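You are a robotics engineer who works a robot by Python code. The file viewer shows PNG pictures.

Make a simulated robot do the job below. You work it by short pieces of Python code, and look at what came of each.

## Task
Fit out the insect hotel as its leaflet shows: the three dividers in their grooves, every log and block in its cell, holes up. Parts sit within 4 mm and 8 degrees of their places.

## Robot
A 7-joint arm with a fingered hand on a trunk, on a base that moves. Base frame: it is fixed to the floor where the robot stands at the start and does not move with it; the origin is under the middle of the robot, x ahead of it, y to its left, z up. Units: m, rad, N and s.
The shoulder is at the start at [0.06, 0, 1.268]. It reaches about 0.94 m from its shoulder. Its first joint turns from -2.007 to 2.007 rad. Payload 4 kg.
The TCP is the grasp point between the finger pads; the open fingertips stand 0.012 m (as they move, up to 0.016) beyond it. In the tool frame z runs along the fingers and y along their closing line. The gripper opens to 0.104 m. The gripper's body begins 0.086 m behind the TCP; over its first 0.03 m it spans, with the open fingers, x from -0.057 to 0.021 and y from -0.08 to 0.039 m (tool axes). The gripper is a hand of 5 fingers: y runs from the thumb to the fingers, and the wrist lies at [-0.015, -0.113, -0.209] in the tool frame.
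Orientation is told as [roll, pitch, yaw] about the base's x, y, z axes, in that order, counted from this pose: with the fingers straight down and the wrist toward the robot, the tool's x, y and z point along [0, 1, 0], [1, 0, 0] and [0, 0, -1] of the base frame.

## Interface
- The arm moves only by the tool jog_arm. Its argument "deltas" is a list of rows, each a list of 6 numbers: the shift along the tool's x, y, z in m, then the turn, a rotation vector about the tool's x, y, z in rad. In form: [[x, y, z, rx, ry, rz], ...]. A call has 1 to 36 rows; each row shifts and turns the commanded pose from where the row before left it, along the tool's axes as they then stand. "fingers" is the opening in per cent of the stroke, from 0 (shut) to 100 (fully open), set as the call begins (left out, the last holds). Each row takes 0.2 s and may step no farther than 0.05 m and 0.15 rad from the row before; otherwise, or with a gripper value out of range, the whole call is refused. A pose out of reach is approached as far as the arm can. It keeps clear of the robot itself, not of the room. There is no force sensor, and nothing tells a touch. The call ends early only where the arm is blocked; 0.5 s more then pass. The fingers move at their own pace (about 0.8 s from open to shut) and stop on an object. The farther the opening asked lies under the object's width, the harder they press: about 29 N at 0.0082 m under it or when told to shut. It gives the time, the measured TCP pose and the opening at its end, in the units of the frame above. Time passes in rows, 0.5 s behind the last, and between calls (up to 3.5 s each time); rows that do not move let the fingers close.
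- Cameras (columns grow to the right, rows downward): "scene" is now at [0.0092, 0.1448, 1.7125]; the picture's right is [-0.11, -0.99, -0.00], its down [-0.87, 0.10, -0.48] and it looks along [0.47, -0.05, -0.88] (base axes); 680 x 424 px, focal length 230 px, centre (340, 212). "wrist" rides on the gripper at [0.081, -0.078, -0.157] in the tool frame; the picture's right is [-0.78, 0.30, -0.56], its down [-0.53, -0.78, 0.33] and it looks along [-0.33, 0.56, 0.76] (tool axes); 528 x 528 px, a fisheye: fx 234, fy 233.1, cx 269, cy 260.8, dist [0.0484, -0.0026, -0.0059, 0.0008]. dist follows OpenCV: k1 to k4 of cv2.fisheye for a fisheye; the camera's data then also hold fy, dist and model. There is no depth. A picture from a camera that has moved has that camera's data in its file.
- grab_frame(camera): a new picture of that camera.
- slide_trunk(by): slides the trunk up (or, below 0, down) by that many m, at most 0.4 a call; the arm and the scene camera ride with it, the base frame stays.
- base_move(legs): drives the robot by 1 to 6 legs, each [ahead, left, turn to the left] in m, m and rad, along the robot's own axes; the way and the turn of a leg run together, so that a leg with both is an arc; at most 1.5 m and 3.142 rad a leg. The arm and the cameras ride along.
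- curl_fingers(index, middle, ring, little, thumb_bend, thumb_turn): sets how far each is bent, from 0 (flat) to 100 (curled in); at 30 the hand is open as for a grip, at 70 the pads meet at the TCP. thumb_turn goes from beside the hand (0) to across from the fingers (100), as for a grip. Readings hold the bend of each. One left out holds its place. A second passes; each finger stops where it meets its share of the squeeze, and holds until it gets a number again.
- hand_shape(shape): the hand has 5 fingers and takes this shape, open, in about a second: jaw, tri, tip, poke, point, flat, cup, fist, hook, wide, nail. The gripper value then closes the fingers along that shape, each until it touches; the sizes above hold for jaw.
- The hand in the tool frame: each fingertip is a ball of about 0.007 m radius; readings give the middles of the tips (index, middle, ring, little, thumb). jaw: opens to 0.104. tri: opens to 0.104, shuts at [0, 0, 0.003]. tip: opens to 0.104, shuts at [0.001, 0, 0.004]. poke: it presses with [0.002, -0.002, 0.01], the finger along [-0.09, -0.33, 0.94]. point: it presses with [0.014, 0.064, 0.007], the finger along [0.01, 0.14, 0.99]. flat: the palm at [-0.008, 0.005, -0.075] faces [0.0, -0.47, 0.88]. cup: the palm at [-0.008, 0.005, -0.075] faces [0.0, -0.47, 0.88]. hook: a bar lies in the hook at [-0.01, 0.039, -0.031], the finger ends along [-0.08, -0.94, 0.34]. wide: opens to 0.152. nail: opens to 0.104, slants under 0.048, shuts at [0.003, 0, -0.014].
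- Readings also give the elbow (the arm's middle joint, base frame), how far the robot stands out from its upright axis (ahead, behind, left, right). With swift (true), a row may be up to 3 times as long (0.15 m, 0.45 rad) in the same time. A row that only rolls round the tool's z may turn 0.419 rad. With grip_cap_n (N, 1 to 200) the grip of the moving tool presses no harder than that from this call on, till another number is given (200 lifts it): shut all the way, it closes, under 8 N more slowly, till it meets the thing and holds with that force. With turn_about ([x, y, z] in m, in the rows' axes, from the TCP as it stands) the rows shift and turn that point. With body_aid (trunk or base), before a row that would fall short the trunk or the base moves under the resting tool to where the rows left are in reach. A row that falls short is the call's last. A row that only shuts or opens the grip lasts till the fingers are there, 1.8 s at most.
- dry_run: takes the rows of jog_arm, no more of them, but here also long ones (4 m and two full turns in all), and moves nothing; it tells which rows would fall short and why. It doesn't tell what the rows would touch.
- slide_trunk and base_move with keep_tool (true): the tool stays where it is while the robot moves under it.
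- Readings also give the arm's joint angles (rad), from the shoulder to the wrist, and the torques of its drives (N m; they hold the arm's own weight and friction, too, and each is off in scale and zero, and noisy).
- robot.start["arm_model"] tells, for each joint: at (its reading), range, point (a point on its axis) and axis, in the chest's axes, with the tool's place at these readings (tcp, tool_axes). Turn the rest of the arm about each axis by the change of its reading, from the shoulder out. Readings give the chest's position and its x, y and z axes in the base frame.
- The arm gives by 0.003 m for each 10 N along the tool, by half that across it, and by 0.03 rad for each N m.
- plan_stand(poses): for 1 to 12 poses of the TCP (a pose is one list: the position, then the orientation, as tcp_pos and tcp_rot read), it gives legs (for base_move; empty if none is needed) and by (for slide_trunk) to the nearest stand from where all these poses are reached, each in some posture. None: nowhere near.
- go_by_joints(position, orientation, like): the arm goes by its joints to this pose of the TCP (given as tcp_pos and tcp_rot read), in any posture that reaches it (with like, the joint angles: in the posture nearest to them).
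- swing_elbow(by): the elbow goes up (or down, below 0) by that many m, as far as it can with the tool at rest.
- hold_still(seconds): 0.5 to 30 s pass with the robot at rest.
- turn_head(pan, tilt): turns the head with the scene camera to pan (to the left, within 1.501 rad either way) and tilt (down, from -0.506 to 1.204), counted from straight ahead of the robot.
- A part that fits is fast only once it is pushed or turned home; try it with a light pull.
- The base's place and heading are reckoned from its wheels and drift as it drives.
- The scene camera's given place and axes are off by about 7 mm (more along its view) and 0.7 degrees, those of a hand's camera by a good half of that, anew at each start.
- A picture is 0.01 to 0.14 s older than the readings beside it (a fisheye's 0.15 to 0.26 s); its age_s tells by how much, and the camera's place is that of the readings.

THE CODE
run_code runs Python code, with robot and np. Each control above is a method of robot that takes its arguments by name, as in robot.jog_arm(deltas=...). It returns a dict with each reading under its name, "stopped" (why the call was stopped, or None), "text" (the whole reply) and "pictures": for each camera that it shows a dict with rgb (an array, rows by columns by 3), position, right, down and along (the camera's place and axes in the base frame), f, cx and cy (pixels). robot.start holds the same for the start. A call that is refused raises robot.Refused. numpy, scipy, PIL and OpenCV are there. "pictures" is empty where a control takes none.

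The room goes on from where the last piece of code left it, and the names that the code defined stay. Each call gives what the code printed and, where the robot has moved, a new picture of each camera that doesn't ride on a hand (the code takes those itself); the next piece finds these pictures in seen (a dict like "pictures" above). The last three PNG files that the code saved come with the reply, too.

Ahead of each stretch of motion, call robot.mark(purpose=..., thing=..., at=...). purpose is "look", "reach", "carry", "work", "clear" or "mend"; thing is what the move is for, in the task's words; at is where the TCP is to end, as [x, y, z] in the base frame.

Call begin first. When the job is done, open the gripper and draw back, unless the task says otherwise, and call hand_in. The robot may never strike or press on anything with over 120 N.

Request:
begin()

```text
The code runs in /workdir/runs/start0.
time_s: 0.0
tcp_pos: [0.3542, -0.2932, 1.2073]
tcp_rot: [0.0, 0.0, 0.001]
finger_gap: 0.1036
shape: jaw
bend: [30.0, 30.0, 30.0, 30.0, 30.0, 97.0]
fingertips: [[0.0059, 0.0577, 0.0035], [-0.0108, 0.0589, 0.0041], [-0.0277, 0.059, 0.0002], [-0.043, 0.0573, -0.0193], [-0.0007, -0.0588, 0.0021]]
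joint angles: [1.283, 0.195, 0.265, 1.97, 0.745, 0.77, -1.525]
joint torques: [0.09, -10.43, 0.63, -6.43, 0.65, 0.02, -0.01]
elbow: [0.0779, -0.0646, 1.6104]
trunk travel left (down, up): [-0.848, 0.142]
robot x, y, heading: [-0.0013, 0.0036, -0.002]
stands out: [0.43, 0.276, 0.276, 0.357]
chest position: [-0.0, 0.0007, 1.2674]
chest axes: [[1.0, 0.0, -0.0005], [0.0, 1.0, 0.0002], [0.0005, -0.0002, 1.0]]
head pan, tilt: [-0.112, 1.073]
at 0 s; pictures: scene
```

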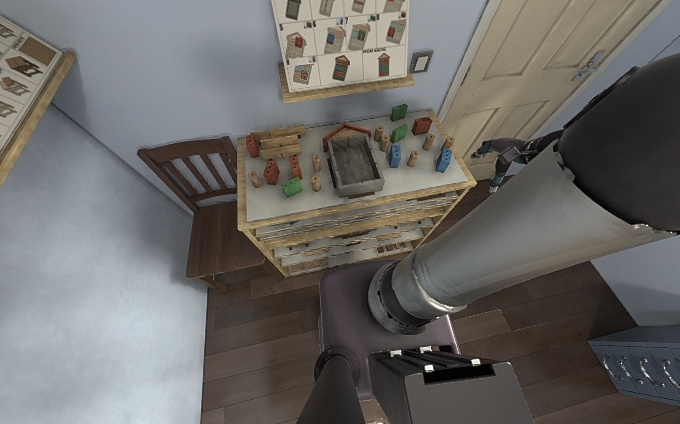

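```python
import numpy as np, cv2
from PIL import Image
print(robot.start.keys())
for k,v in robot.start.items():
    if k not in ('pictures','text'): print(k,v)
p=robot.start['pictures']['scene']
print({k:v for k,v in p.items() if k!='rgb'})
def crop(p,box,s,name):
    im=Image.fromarray(p['rgb'] if isinstance(p,dict) else p).crop(box)
    im=im.resize((int(im.width*s),int(im.height*s)),Image.BICUBIC); im.save(name); return im
crop(p,(230,90,480,240),5,'a.png')
crop(p,(260,0,440,110),6,'b.png')
r=robot.grab_frame(camera='wrist')
w=r['pictures']['wrist']
print({k:v for k,v in w.items() if k!='rgb'})
crop(w,(0,0,528,528),2,'c.png')
```

```text
dict_keys(['stopped', 'text', 'time_s', 'tcp_pos', 'tcp_rot', 'finger_gap', 'shape', 'bend', 'fingertips', 'joint angles', 'joint torques', 'elbow', 'trunk travel left (down, up)', 'robot x, y, heading', 'stands out', 'chest position', 'chest axes', 'head pan, tilt', 'pictures', 'arm_model'])
stopped None
time_s 0.0
tcp_pos [0.3542, -0.2932, 1.2073]
tcp_rot [0.0, 0.0, 0.001]
finger_gap 0.1036
shape jaw
bend [30.0, 30.0, 30.0, 30.0, 30.0, 97.0]
fingertips [[0.0059, 0.0577, 0.0035], [-0.0108, 0.0589, 0.0041], [-0.0277, 0.059, 0.0002], [-0.043, 0.0573, -0.0193], [-0.0007, -0.0588, 0.0021]]
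joint angles [1.283, 0.195, 0.265, 1.97, 0.745, 0.77, -1.525]
joint torques [0.09, -10.43, 0.63, -6.43, 0.65, 0.02, -0.01]
elbow [0.0779, -0.0646, 1.6104]
trunk travel left (down, up) [-0.848, 0.142]
robot x, y, heading [-0.0013, 0.0036, -0.002]
stands out [0.43, 0.276, 0.276, 0.357]
chest position [-0.0, 0.0007, 1.2674]
chest axes [[1.0, 0.0, -0.0005], [0.0, 1.0, 0.0002], [0.0005, -0.0002, 1.0]]
head pan, tilt [-0.112, 1.073]
arm_model {'at': [1.28334, 0.19618, 0.26599, 1.96995, 0.7456, 0.76934, -1.52455], 'range': [[-1.95477, 1.95477], [-0.31416, 2.70526], [-2.56563, 2.56563], [0.03491, 2.6529], [-2.86234, 2.86234], [-2.00713, 2.00713], [-3.00197, 3.00197]], 'point': [[0.0594, 0.0003, -0.0999], [0.0593, 0.0003, 0.0001], [0.0651, -0.0193, 0.1031], [0.0785, -0.0651, 0.3435], [0.1298, -0.1429, 0.2814], [0.2389, -0.3083, 0.1495], [0.281, -0.3083, 0.0937]], 'axis': [[0.0005, -0.0002, -1.0], [0.959, 0.2835, 0.0004], [0.0547, -0.1867, 0.9809], [0.8521, 0.5208, 0.0516], [0.4583, -0.695, -0.554], [0.7975, 0.0463, 0.6016], [0.6022, -0.0002, -0.7983]], 'slides': [False, False, False, False, False, False, False], 'tcp': [0.3525, -0.2934, -0.0596], 'tool_axes': [[0.0, 1.0, -0.0002], [1.0, 0.0, 0.0005], [0.0005, -0.0002, -1.0]]}
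{'position': array([0.0092, 0.1448, 1.7125]), 'right': array([-1.114e-01, -9.938e-01, -2.000e-04]), 'down': array([-0.874 ,  0.098 , -0.4759]), 'along': array([ 0.473 , -0.0529, -0.8795]), 'f': 230.1, 'cx': 340.0, 'cy': 212.0, 'age_s': 0.04}
{'position': array([ 0.2753, -0.2133,  1.3645]), 'right': array([ 0.2969, -0.7754,  0.5573]), 'down': array([-0.7759, -0.5361, -0.3326]), 'along': array([ 0.5566, -0.3336, -0.7608]), 'f': 234.0, 'cx': 269.0, 'cy': 260.8, 'fy': 233.1, 'dist': array([ 0.0484, -0.0026, -0.0059,  0.0008]), 'model': 'fisheye', 'age_s': 0.193}
at 0 s; pictures: a.png, b.png, c.png
```

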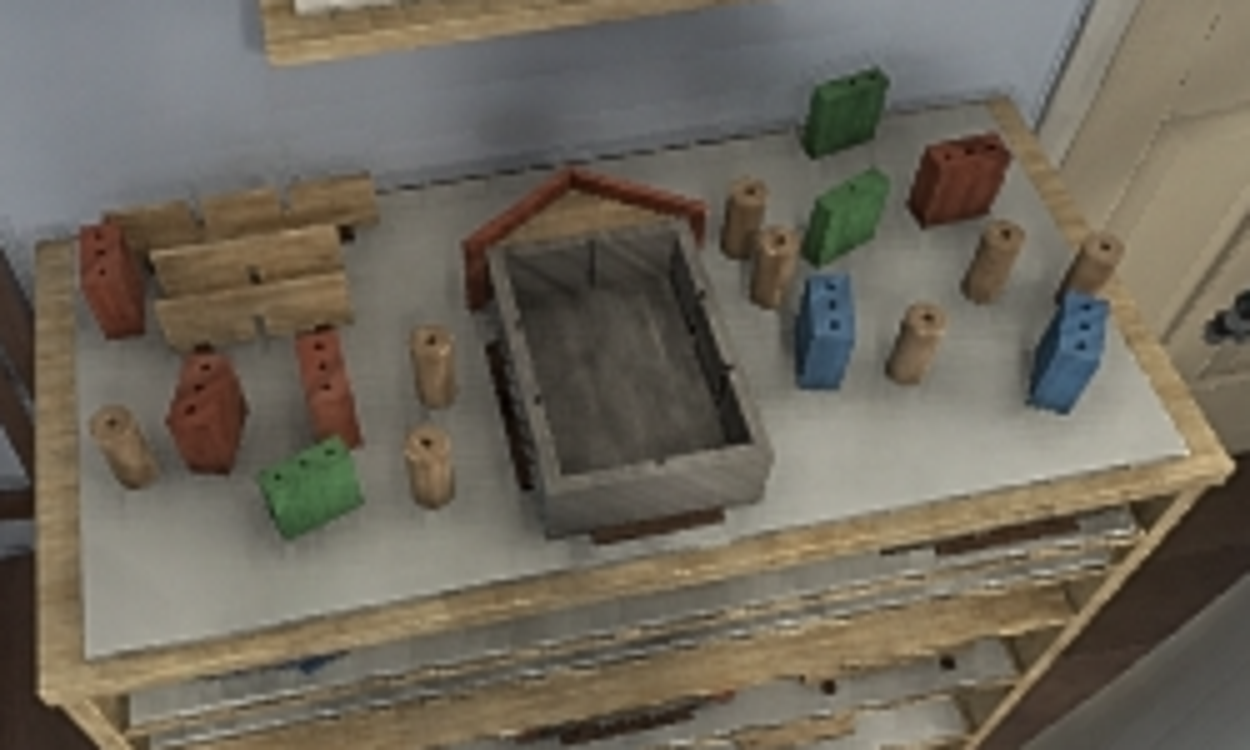

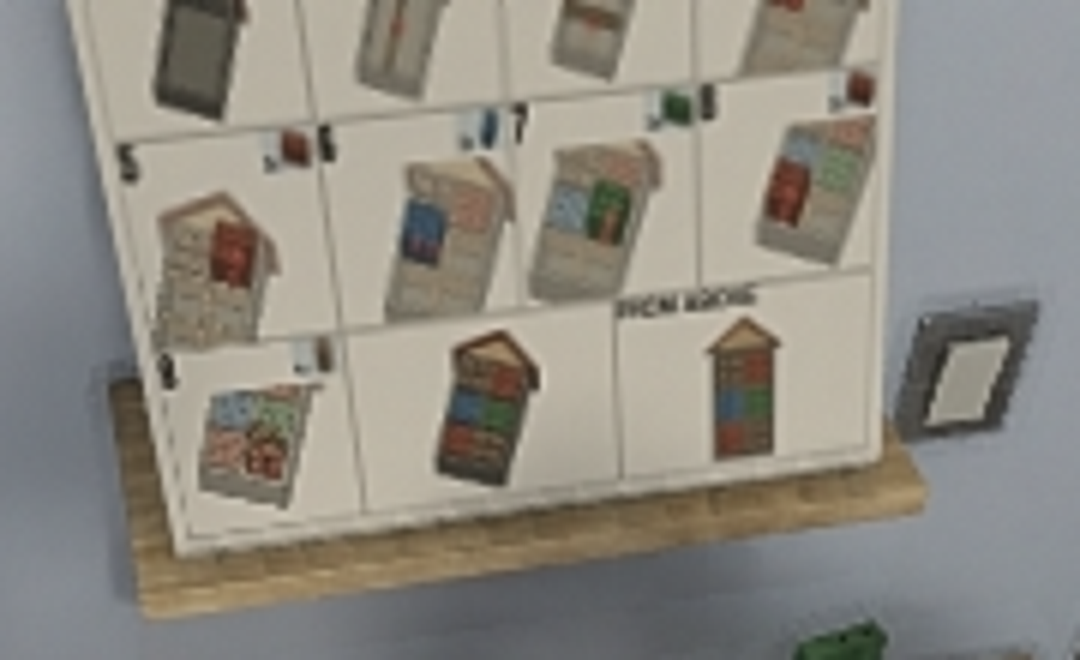

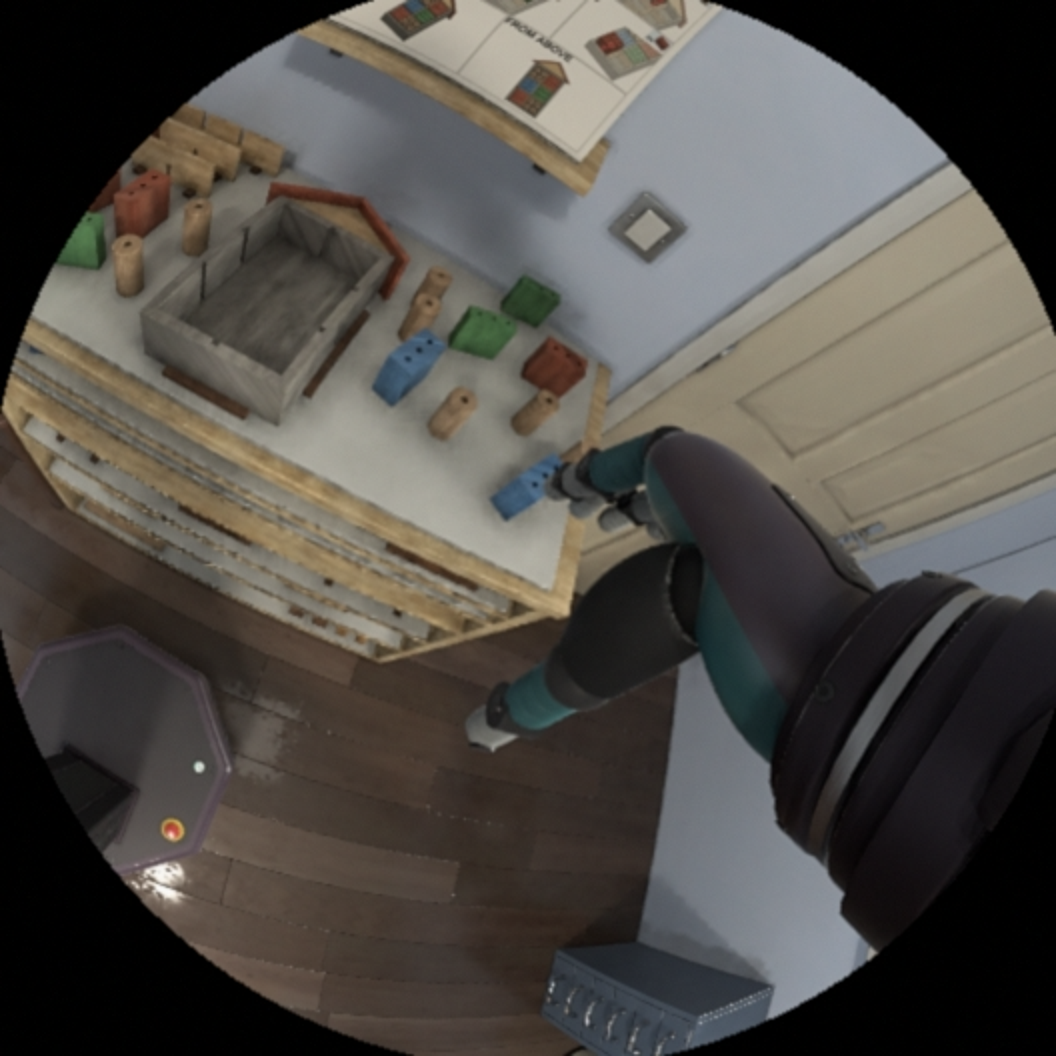

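```python
P0=robot.start['pictures']['scene']; W0=w
def avg(cam,n=8):
    ps=[robot.grab_frame(camera=cam)['pictures'][cam] for _ in range(n)]
    q=dict(ps[-1]); q['rgb']=np.clip(np.mean([p['rgb'].astype(float) for p in ps],0)+.5,0,255).astype(np.uint8); return q
S0=avg('scene'); W0=avg('wrist')
robot.mark(purpose='look',thing='leaflet',at=[0.3542,-0.2932,1.2073])
r=robot.turn_head(pan=-0.11,tilt=0.5)
print(r['text'])
S1=avg('scene')
print({k:v for k,v in S1.items() if k!='rgb'})
crop(S1,(250,50,450,260),6,'a.png')
```

```text
time_s: 1.4
tcp_pos: [0.3539, -0.2934, 1.2069]
tcp_rot: [0.0, 0.002, 0.001]
finger_gap: 0.1036
shape: jaw
bend: [30.0, 30.0, 30.0, 30.0, 30.0, 97.0]
fingertips: [[0.0059, 0.0577, 0.0035], [-0.0108, 0.0589, 0.0041], [-0.0277, 0.059, 0.0002], [-0.043, 0.0573, -0.0193], [-0.0007, -0.0588, 0.0021]]
joint angles: [1.285, 0.197, 0.265, 1.97, 0.745, 0.77, -1.525]
joint torques: [0.27, -10.48, 0.5, -6.61, 0.63, -0.02, -0.02]
elbow: [0.0805, -0.0684, 1.6088]
trunk travel left (down, up): [-0.848, 0.142]
robot x, y, heading: [-0.0013, 0.0036, -0.002]
stands out: [0.429, 0.276, 0.276, 0.357]
chest position: [-0.0, 0.0007, 1.2674]
chest axes: [[1.0, 0.0, -0.0005], [0.0, 1.0, 0.0002], [0.0005, -0.0002, 1.0]]
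head pan, tilt: [-0.112, 0.499]
{'position': array([0.0384, 0.1415, 1.7617]), 'right': array([-1.114e-01, -9.938e-01, -2.000e-04]), 'down': array([-0.4769,  0.0536, -0.8773]), 'along': array([ 0.8719, -0.0976, -0.4799]), 'f': 230.1, 'cx': 340.0, 'cy': 212.0, 'age_s': 0.024}
at 1 s; pictures: scene, a.png
```

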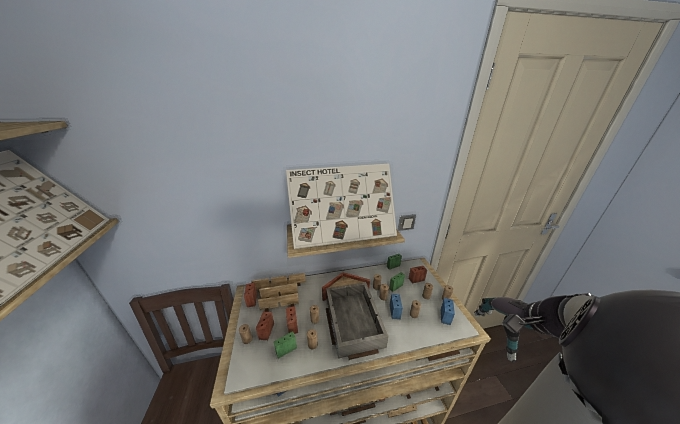

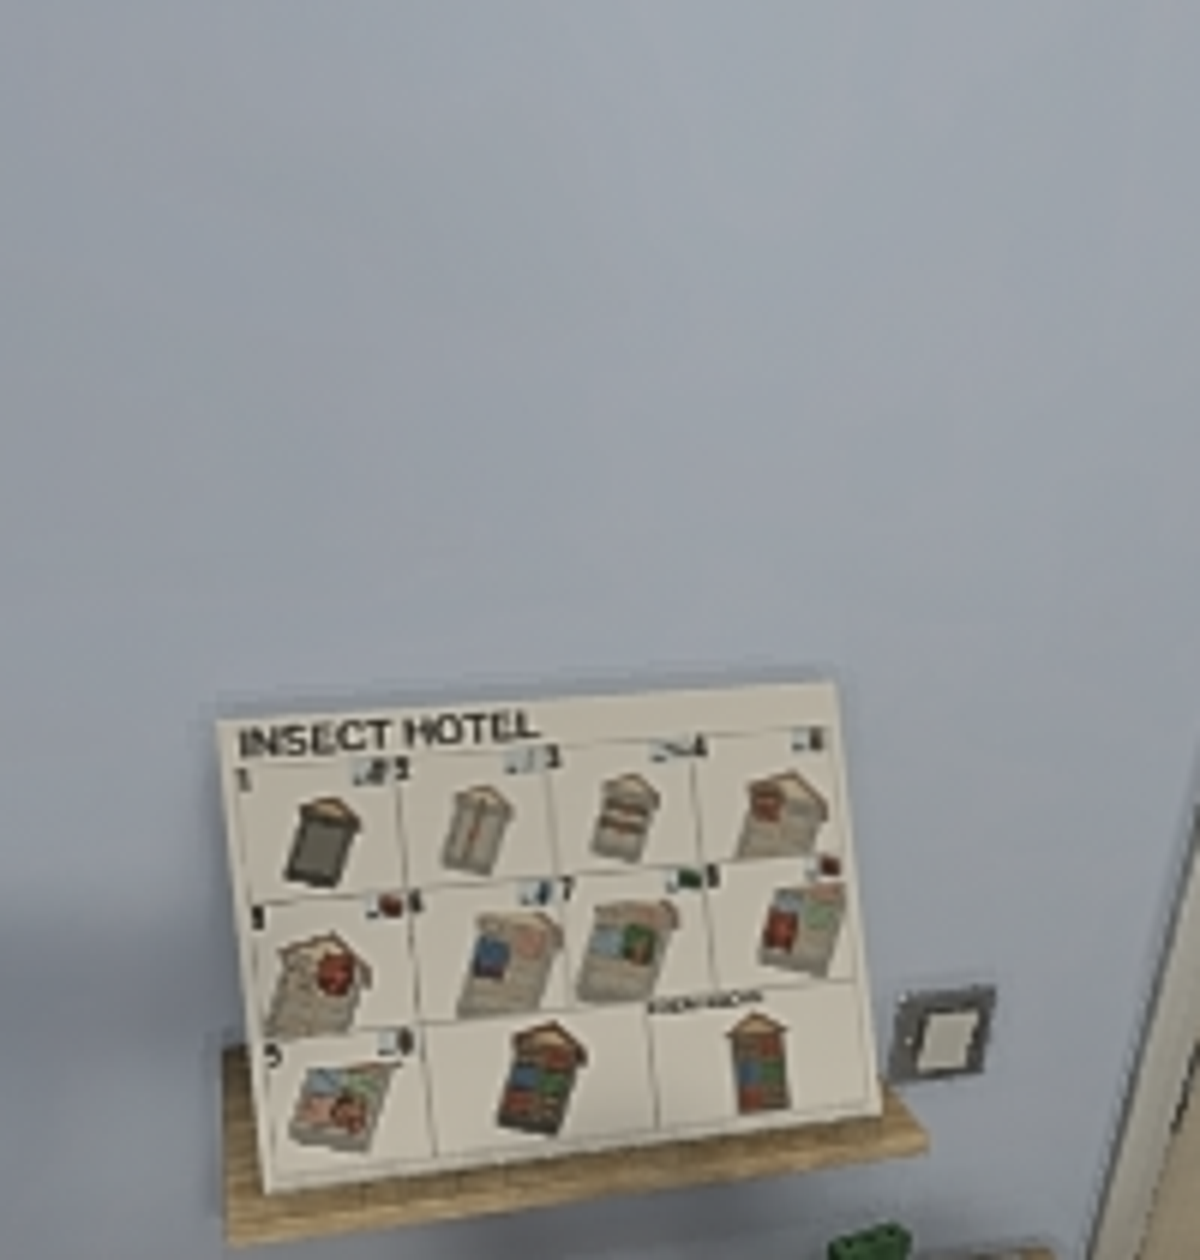

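```python
from scipy.spatial.transform import Rotation as Rot
from scipy.optimize import least_squares
def camR(p): return np.array([p['right'],p['down'],p['along']],float)
def proj(p,X):
    X=np.atleast_2d(np.array(X,float)); c=(X-p['position'])@camR(p).T
    if p.get('model')=='fisheye':
        r=np.hypot(c[:,0],c[:,1]); th=np.arctan2(r,c[:,2]); k=p['dist']
        td=th*(1+k[0]*th**2+k[1]*th**4+k[2]*th**6+k[3]*th**8)
        s=td/np.maximum(r,1e-12)
        return np.c_[p['cx']+p['f']*c[:,0]*s,p['cy']+p['fy']*c[:,1]*s]
    return np.c_[p['cx']+p['f']*c[:,0]/c[:,2],p['cy']+p['f']*c[:,1]/c[:,2]]
def ray(p,uv):
    u,v=uv
    if p.get('model')=='fisheye':
        x=(u-p['cx'])/p['f']; y=(v-p['cy'])/p['fy']; td=np.hypot(x,y); th=td; k=p['dist']
        for _ in range(20):
            th=td/(1+k[0]*th**2+k[1]*th**4+k[2]*th**6+k[3]*th**8)
        d=np.array([x/max(td,1e-12)*np.sin(th),y/max(td,1e-12)*np.sin(th),np.cos(th)])
    else:
        d=np.array([(u-p['cx'])/p['f'],(v-p['cy'])/p['f'],1])
    d=d@camR(p); return d/np.linalg.norm(d)
def onz(p,uv,z):
    d=ray(p,uv); return p['position']+d*(z-p['position'][2])/d[2]
def tri(obs):
    A=np.zeros((3,3)); b=np.zeros(3)
    for p,uv in obs:
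        d=ray(p,uv); M=np.eye(3)-np.outer(d,d); A+=M; b+=M@p['position']
    X=np.linalg.solve(A,b)
    return X,[np.round(proj(p,X)[0]-uv,1) for p,uv in obs]
def gridcrop(p,box,s,name,step=10,pts=None,lines=None,gam=1.0):
    from PIL import ImageDraw
    rgb=p['rgb']
    if gam!=1: rgb=(255*(rgb/255.)**gam).astype(np.uint8)
    im=Image.fromarray(rgb).crop(box); im=im.resize((int(im.width*s),int(im.height*s)),Image.BICUBIC)
    d=ImageDraw.Draw(im)
    f=lambda u,v:((u+.5-box[0])*s,(v+.5-box[1])*s)
    if step:
        for u in range((box[0]//step+1)*step,box[2],step):
            x=f(u,0)[0]; d.line([x,0,x,8],fill=(255,255,0)); d.text((x+2,8),str(u),fill=(255,255,0))
        for v in range((box[1]//step+1)*step,box[3],step):
            y=f(0,v)[1]; d.line([0,y,8,y],fill=(255,255,0)); d.text((10,y-5),str(v),fill=(255,255,0))
    if pts is not None:
        for u,v in proj(p,pts):
            x,y=f(u,v); d.ellipse([x-2,y-2,x+2,y+2],fill=(255,0,255))
    if lines is not None:
        for L in lines:
            L=np.array(L,float)
            for a,b in zip(L[:-1],L[1:]):
                q=proj(p,np.linspace(a,b,8)); d.line([f(*t) for t in q],fill=(0,255,255),width=1)
    im.save(name); return im
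gridcrop(S0,(230,95,360,215),9,'a.png')
gridcrop(S0,(350,95,480,215),9,'b.png')
gridcrop(W0,(0,40,320,330),4,'c.png',step=20)
```

```text
at 1 s; pictures: a.png, b.png, c.png
```

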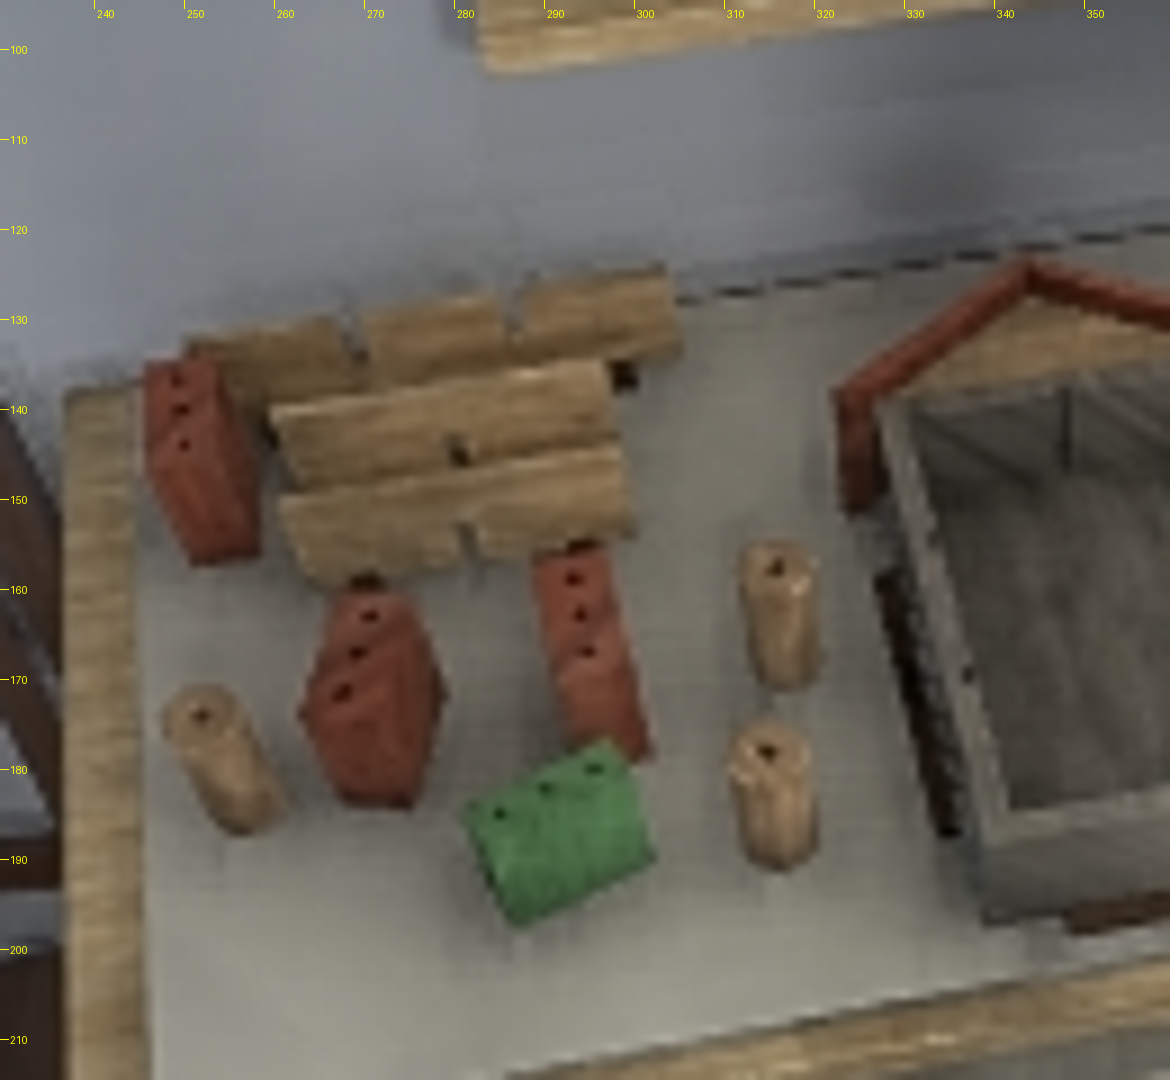

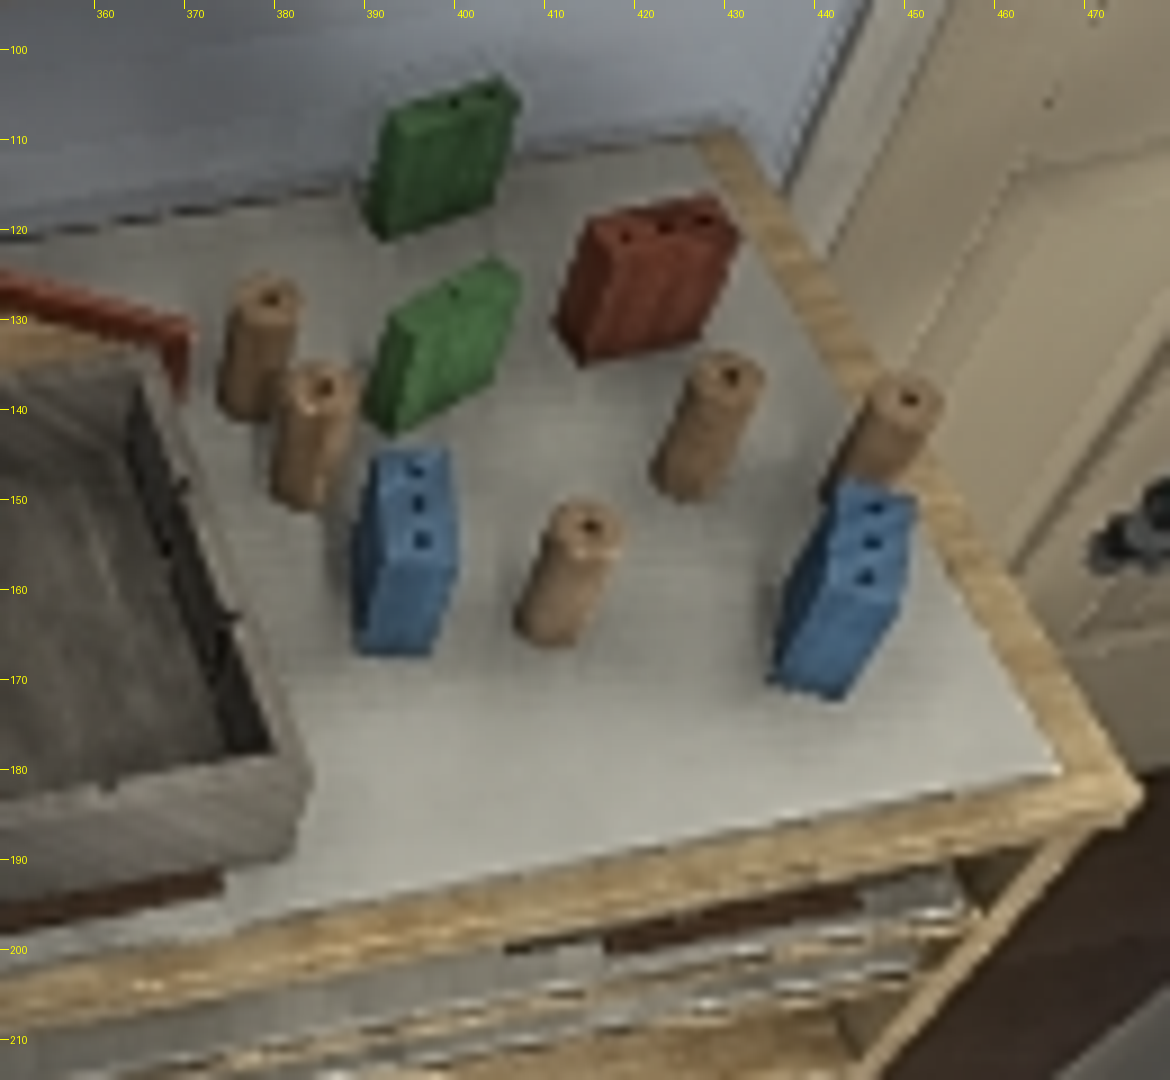

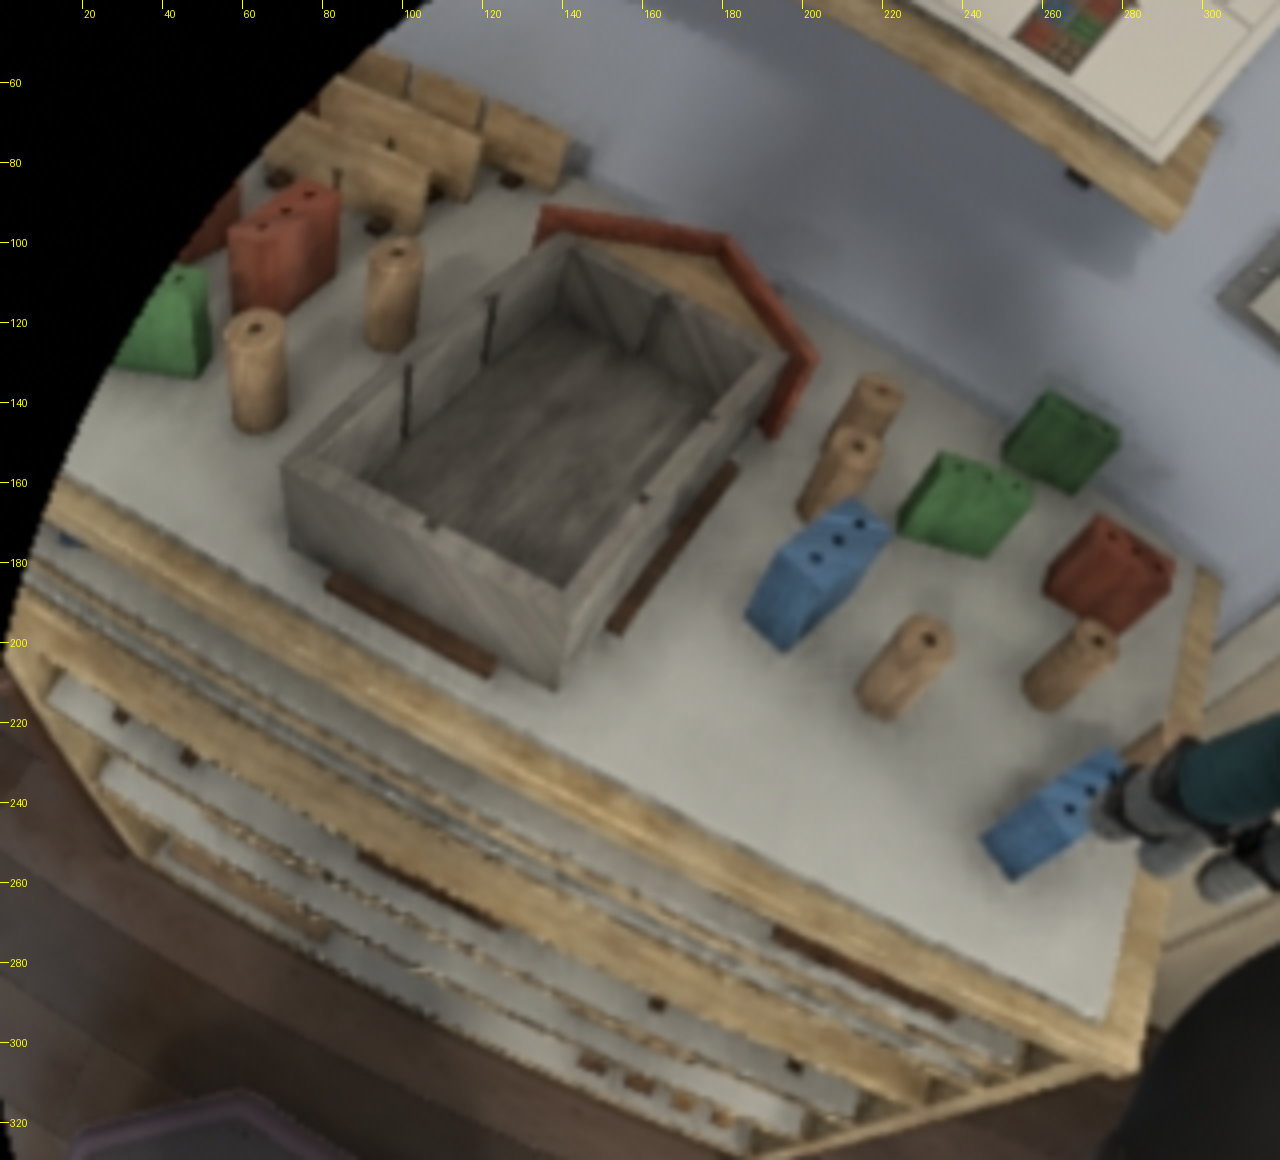

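```python
def un(box,s): return lambda x,y: np.array([x/s+box[0]-.5,y/s+box[1]-.5])
A=un((230,95),9); B=un((350,95),9); C=un((0,40),4)
pairs={'logA':(A(776,568),C(397,253)),'logB':(A(768,751),C(255,328)),
'r1':(A(574,579),C(309,194)),'r2':(A(580,613),C(286,211)),'r3':(A(587,651),C(263,226)),
'logC':(B(270,299),C(884,392)),'logD':(B(324,387),C(858,446)),
'b1':(B(415,471),C(860,523)),'b2':(B(418,503),C(838,540)),'b3':(B(422,540),C(816,557)),
'logE':(B(590,526),C(930,639)),'logF':(B(730,376),C(1098,640)),
'bb2':(B(873,541),C(1090,791)),'bb3':(B(865,577),C(1070,808)),'matcorner':(B(1060,770),C(1103,1020)),
'grooveFront':(B(108,787),C(432,523)),'grooveR1':(B(232,616),C(644,497)),'grooveR2':(B(182,485),C(711,418)),
'roof':(A(1030,258),C(727,238)),'boxFRbottom':(B(293,857),C(556,692)),'boxFLbottom':(A(984,922),C(291,547)),
'longR':(A(665,263),C(568,135)),'c2R':(A(603,360),C(481,138)),'c1R':(A(618,448),C(429,178))}
for k,(a,b) in pairs.items():
    X,e=tri([(S0,a),(W0,b)]); print(k,X.round(4),e)
```

```text
logA [0.6689 0.1728 0.972 ] [array([0.1, 1.4]), array([ 1.5, -1.9])]
logB [0.565  0.1823 0.9711] [array([0.2, 1.5]), array([ 1.5, -2.3])]
r1 [0.6718 0.2659 0.9726] [array([0.1, 1.5]), array([ 1.5, -1.9])]
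r2 [0.6516 0.2636 0.9711] [array([0.2, 1.7]), array([ 1.7, -2.2])]
r3 [0.6302 0.2608 0.971 ] [array([0.2, 1.5]), array([ 1.5, -2. ])]
logC [ 0.8155 -0.1252  0.9718] [array([-0.3,  1.1]), array([ 1.3, -1.1])]
logD [ 0.7507 -0.1394  0.9734] [array([-0.2,  1.1]), array([ 1.3, -1.2])]
b1 [ 0.6941 -0.1725  0.9722] [array([-0.1,  0.8]), array([ 1., -1.])]
b2 [ 0.6729 -0.1692  0.9722] [array([-0.1,  1. ]), array([ 1.2, -1.3])]
b3 [ 0.6503 -0.1659  0.973 ] [array([-0.1,  0.9]), array([ 1. , -1.2])]
logE [ 0.6492 -0.2458  0.9738] [array([-0.1,  0.9]), array([ 1. , -1.1])]
logF [ 0.7324 -0.3363  0.9782] [array([-0.3,  0.8]), array([ 1.1, -0.8])]
bb2 [ 0.6164 -0.367   0.985 ] [array([-0.1,  0.8]), array([ 0.9, -1. ])]
bb3 [ 0.6033 -0.3624  0.9769] [array([-0. ,  0.6]), array([ 0.7, -0.9])]
matcorner [ 0.5277 -0.4549  0.9207] [array([0., 0.]), array([-0.,  0.])]
grooveFront [5.280e-01 9.000e-04 9.701e-01] [array([0.2, 1. ]), array([ 1. , -1.9])]
grooveR1 [ 0.6172 -0.0702  0.97  ] [array([0. , 0.9]), array([ 1. , -1.4])]
grooveR2 [ 0.6985 -0.0607  0.9698] [array([-0.1,  1.1]), array([ 1.3, -1.4])]
roof [0.8426 0.0347 0.9868] [array([-0.2,  1.6]), array([ 1.8, -1.6])]
boxFRbottom [ 0.5244 -0.0912  0.9066] [array([0.2, 0.8]), array([ 0.7, -1.6])]
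boxFLbottom [0.5094 0.092  0.9005] [array([0.4, 1.6]), array([ 1.3, -2.8])]
longR [0.886  0.2186 0.9625] [array([-0.1,  1.8]), array([ 1.9, -1.8])]
c2R [0.8205 0.2512 0.9644] [array([-0. ,  1.4]), array([ 1.5, -1.5])]
c1R [0.7681 0.2465 0.9536] [array([0. , 1.9]), array([ 1.9, -2.2])]
at 1 s; pictures: none, as the robot has not moved
```

```python
gridcrop(S0,(220,50,490,260),4.5,'a.png')
gridcrop(W0,(130,0,400,130),5,'b.png')
gridcrop(S1,(270,150,430,270),8,'c.png')
```

```text
at 1 s; pictures: a.png, b.png, c.png
```

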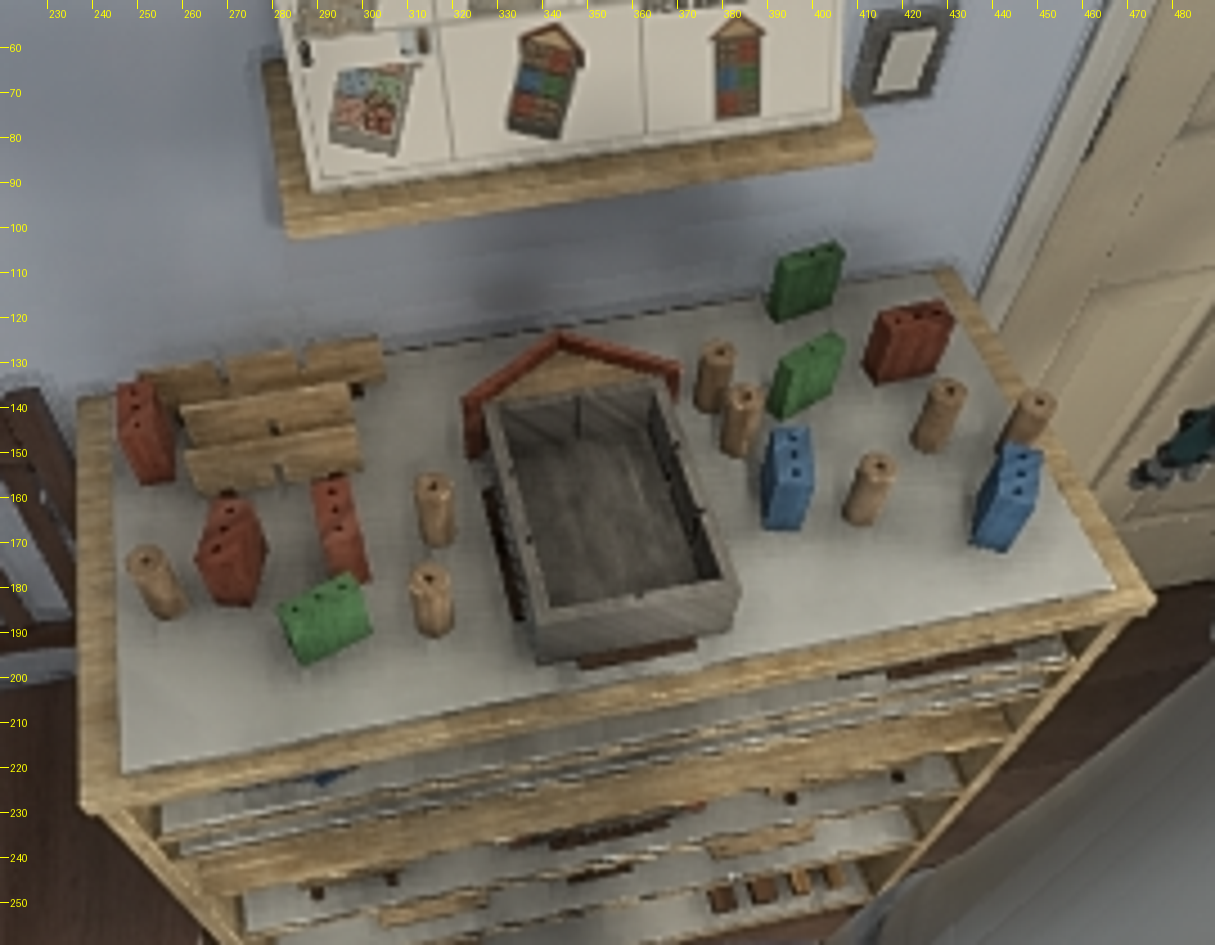

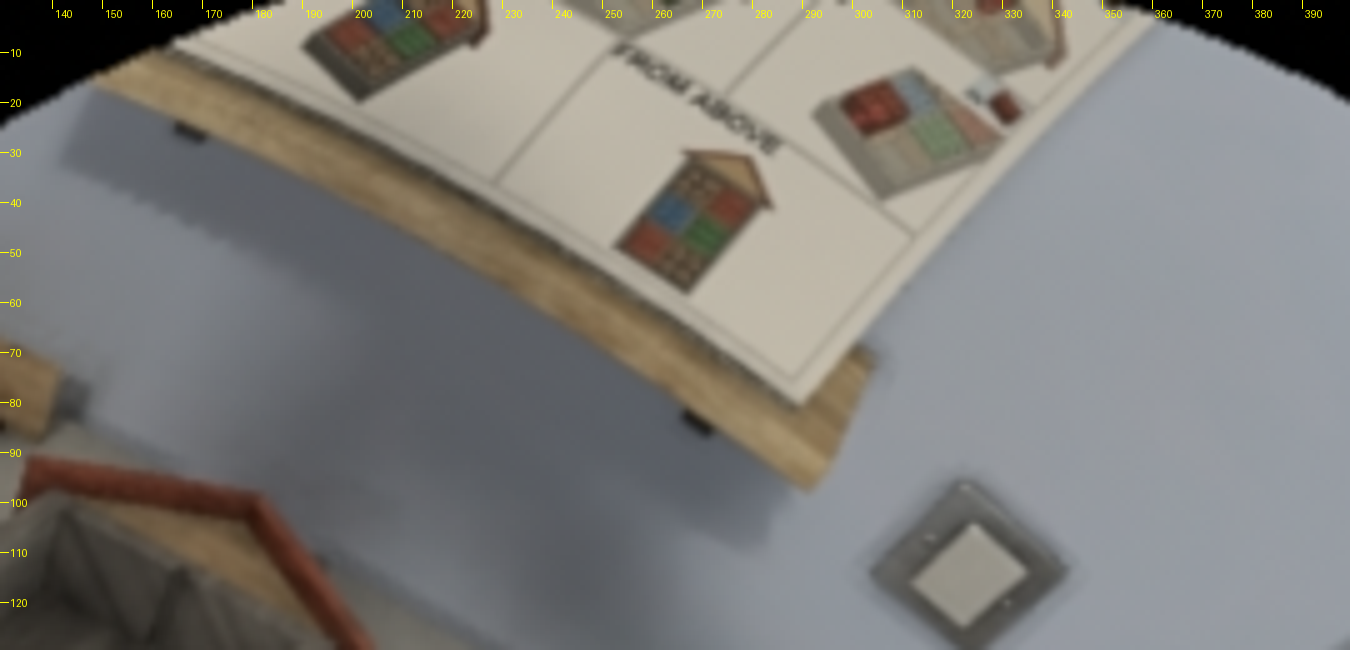

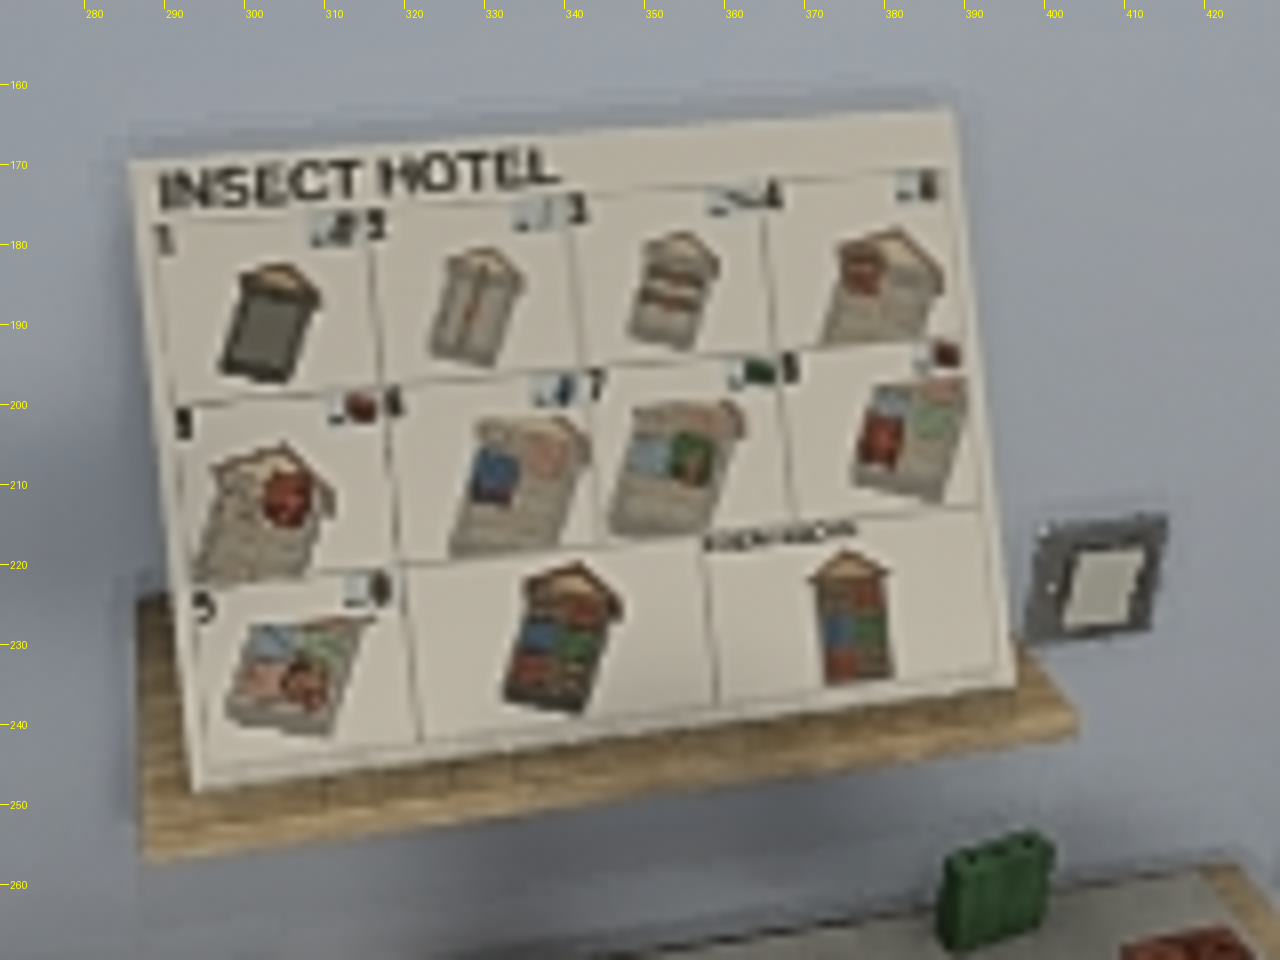

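```python
A=un((220,50),4.5); B=un((130,0),5); C=un((270,150),8)
for k,o in {'shelfFR_bottom':[(S0,A(873,160)),(W0,B(812,491)),(S1,C(1077,737))],
 'shelfBR':[(S0,A(850,92)),(W0,B(877,352)),(S1,C(1025,640))],
 'leafBR':[(S0,A(840,120)),(W0,B(803,404)),(S1,C(1016,686))],
 'shelfFL':[(S0,A(290,239)),(S1,C(146,862))]}.items():
    print(k,tri(o))
print('shelfFL at z',[onz(S0,A(290,239),z).round(3) for z in (1.15,1.17,1.19)])
for k,uv in {'FL':A(80,803),'FR':A(1155,598),'BR':A(948,266),'BL':A(80,400)}.items(): print(k,onz(S0,uv,0.902).round(3))
A=un((230,95),9); B=un((350,95),9)
zt=0.972
for k,uv in {'logA':A(776,568),'logB':A(768,751),'logG':A(202,716),'logC':B(270,299),'logD':B(324,387),'logE':B(590,526),'logF':B(730,376),'logH':B(909,399)}.items(): print(k,onz(S0,uv,zt).round(3))
for k,(u1,u2) in {'red1':(A(574,579),A(587,651)),'red2':(A(369,615),A(343,692)),'red3':(A(177,380),A(184,444)),'red4':(B(627,236),B(702,220)),
 'green1':(A(500,813),A(594,769)),'green2':(B(420,311),B(486,275)),'green3':(B(418,113),B(490,93)),'blue1':(B(415,471),B(422,540)),'blue2':(B(877,507),B(865,577))}.items():
    a,b=onz(S0,u1,zt),onz(S0,u2,zt); print(k,((a+b)/2).round(3),np.linalg.norm(a-b).round(3),np.degrees(np.arctan2(*(a-b)[1::-1])).round(1))
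for k,(u1,u2) in {'long':(A(185,342),A(665,263)),'c2':(A(271,408),A(603,360)),'c1':(A(279,498),A(618,448))}.items():
    a,b=onz(S0,u1,.96),onz(S0,u2,.96); print(k,((a+b)/2).round(3),np.linalg.norm(a-b).round(3),np.degrees(np.arctan2(*(a-b)[1::-1])).round(1))
for k,uv in {'inFL':A(1007,810),'inFR':B(272,750),'inBR':B(138,383),'inBL':A(908,412)}.items(): print(k,onz(S0,uv,.97).round(3))
```

```text
shelfFR_bottom (array([ 0.78123807, -0.20910667,  1.19336329]), [array([-0.7,  0.4]), array([ 2.2, -0.5]), array([-0.1,  0.6])])
shelfBR (array([ 0.799316  , -0.18434681,  1.24555515]), [array([ 0.2, -1.6]), array([-2.5,  0.4]), array([0.7, 0.2])])
leafBR (array([ 0.80196266, -0.18123642,  1.21446765]), [array([-0.8,  0.6]), array([ 2. , -0.5]), array([0. , 0.4])])
shelfFL (array([0.74279642, 0.26104266, 1.18944286]), [array([-0.6, -0. ]), array([0.5, 0. ])])
shelfFL at z [array([0.798, 0.268, 1.15 ]), array([0.77 , 0.263, 1.17 ]), array([0.742, 0.259, 1.19 ])]
FL [0.42  0.498 0.902]
FR [ 0.524 -0.503  0.902]
BR [ 1.01  -0.447  0.902]
BL [0.903 0.545 0.902]
logA [0.677 0.173 0.972]
logB [0.572 0.183 0.972]
logG [0.619 0.433 0.972]
logC [ 0.822 -0.128  0.972]
logD [ 0.758 -0.142  0.972]
logE [ 0.655 -0.248  0.972]
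logF [ 0.743 -0.343  0.972]
logH [ 0.718 -0.426  0.972]
red1 [0.659 0.264 0.972] 0.044 6.9
red2 [0.648 0.365 0.972] 0.045 -13.2
red3 [0.809 0.456 0.972] 0.044 8.6
red4 [ 0.851 -0.341  0.972] 0.043 100.0
green1 [0.561 0.28  0.972] 0.045 114.9
green2 [ 0.816 -0.221  0.972] 0.045 118.9
green3 [ 0.959 -0.256  0.972] 0.044 105.4
blue1 [ 0.677 -0.171  0.972] 0.044 -8.7
blue2 [ 0.631 -0.377  0.972] 0.046 -25.7
long [0.886 0.34  0.96 ] 0.246 97.1
c2 [0.827 0.334 0.96 ] 0.166 95.2
c1 [0.766 0.327 0.96 ] 0.165 95.1
inFL [0.53  0.081 0.97 ]
inFR [ 0.545 -0.075  0.97 ]
inBR [ 0.773 -0.052  0.97 ]
inBL [0.771 0.102 0.97 ]
at 1 s; pictures: none, as the robot has not moved
```

```python
am=robot.start['arm_model']
Q0=np.array(am['at']); PT=np.array(am['point']); AX=np.array(am['axis']); AX/=np.linalg.norm(AX,axis=1)[:,None]
RNG=np.array(am['range']); T0=np.array(am['tcp']); R0m=np.array(am['tool_axes']).T
RB=np.array([[0,1,0],[1,0,0],[0,0,-1.]]).T
def Rof(rpy): return Rot.from_euler('xyz',rpy).as_matrix()@RB
def rpyof(R): return Rot.from_matrix(R@RB.T).as_euler('xyz')
def fk(q):
    R=np.eye(3); t=np.zeros(3); pts=[]; axs=[]
    for i in range(7):
        pts.append(R@PT[i]+t); axs.append(R@AX[i])
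        Ri=Rot.from_rotvec(AX[i]*(q[i]-Q0[i])).as_matrix()
        t=t+R@(PT[i]-Ri@PT[i]); R=R@Ri
    return R@T0+t,R@R0m,np.array(pts),np.array(axs)
print(np.linalg.norm(PT[3]-PT[1]),np.linalg.norm(PT[5]-PT[3]))
print('floor corner right', onz(W0,(190,329.5),0).round(3))
gridcrop(S0,(230,200,470,330),5,'a.png',gam=0.6)
gridcrop(W0,(0,180,300,450),4,'b.png',gam=0.6)
poses=[[0.886,0.34,0.95,0,0,0.12],[0.959,-0.256,0.96,0,0,0.27],[0.851,-0.341,.96,0,0,.17],[0.809,0.456,.96,0,0,.15],[0.655,0.015,1.03,0,0,1.67],[0.57,-0.04,.97,0,0,0.1],[0.718,-0.426,.96,0,0,0]]
print(robot.plan_stand(poses=poses)['text'])
```

```text
0.3500990716925711 0.3500148568275353
floor corner right [ 0.541 -0.5    0.   ]
legs: None
by: None
at 1 s; pictures: scene, a.png, b.png
```

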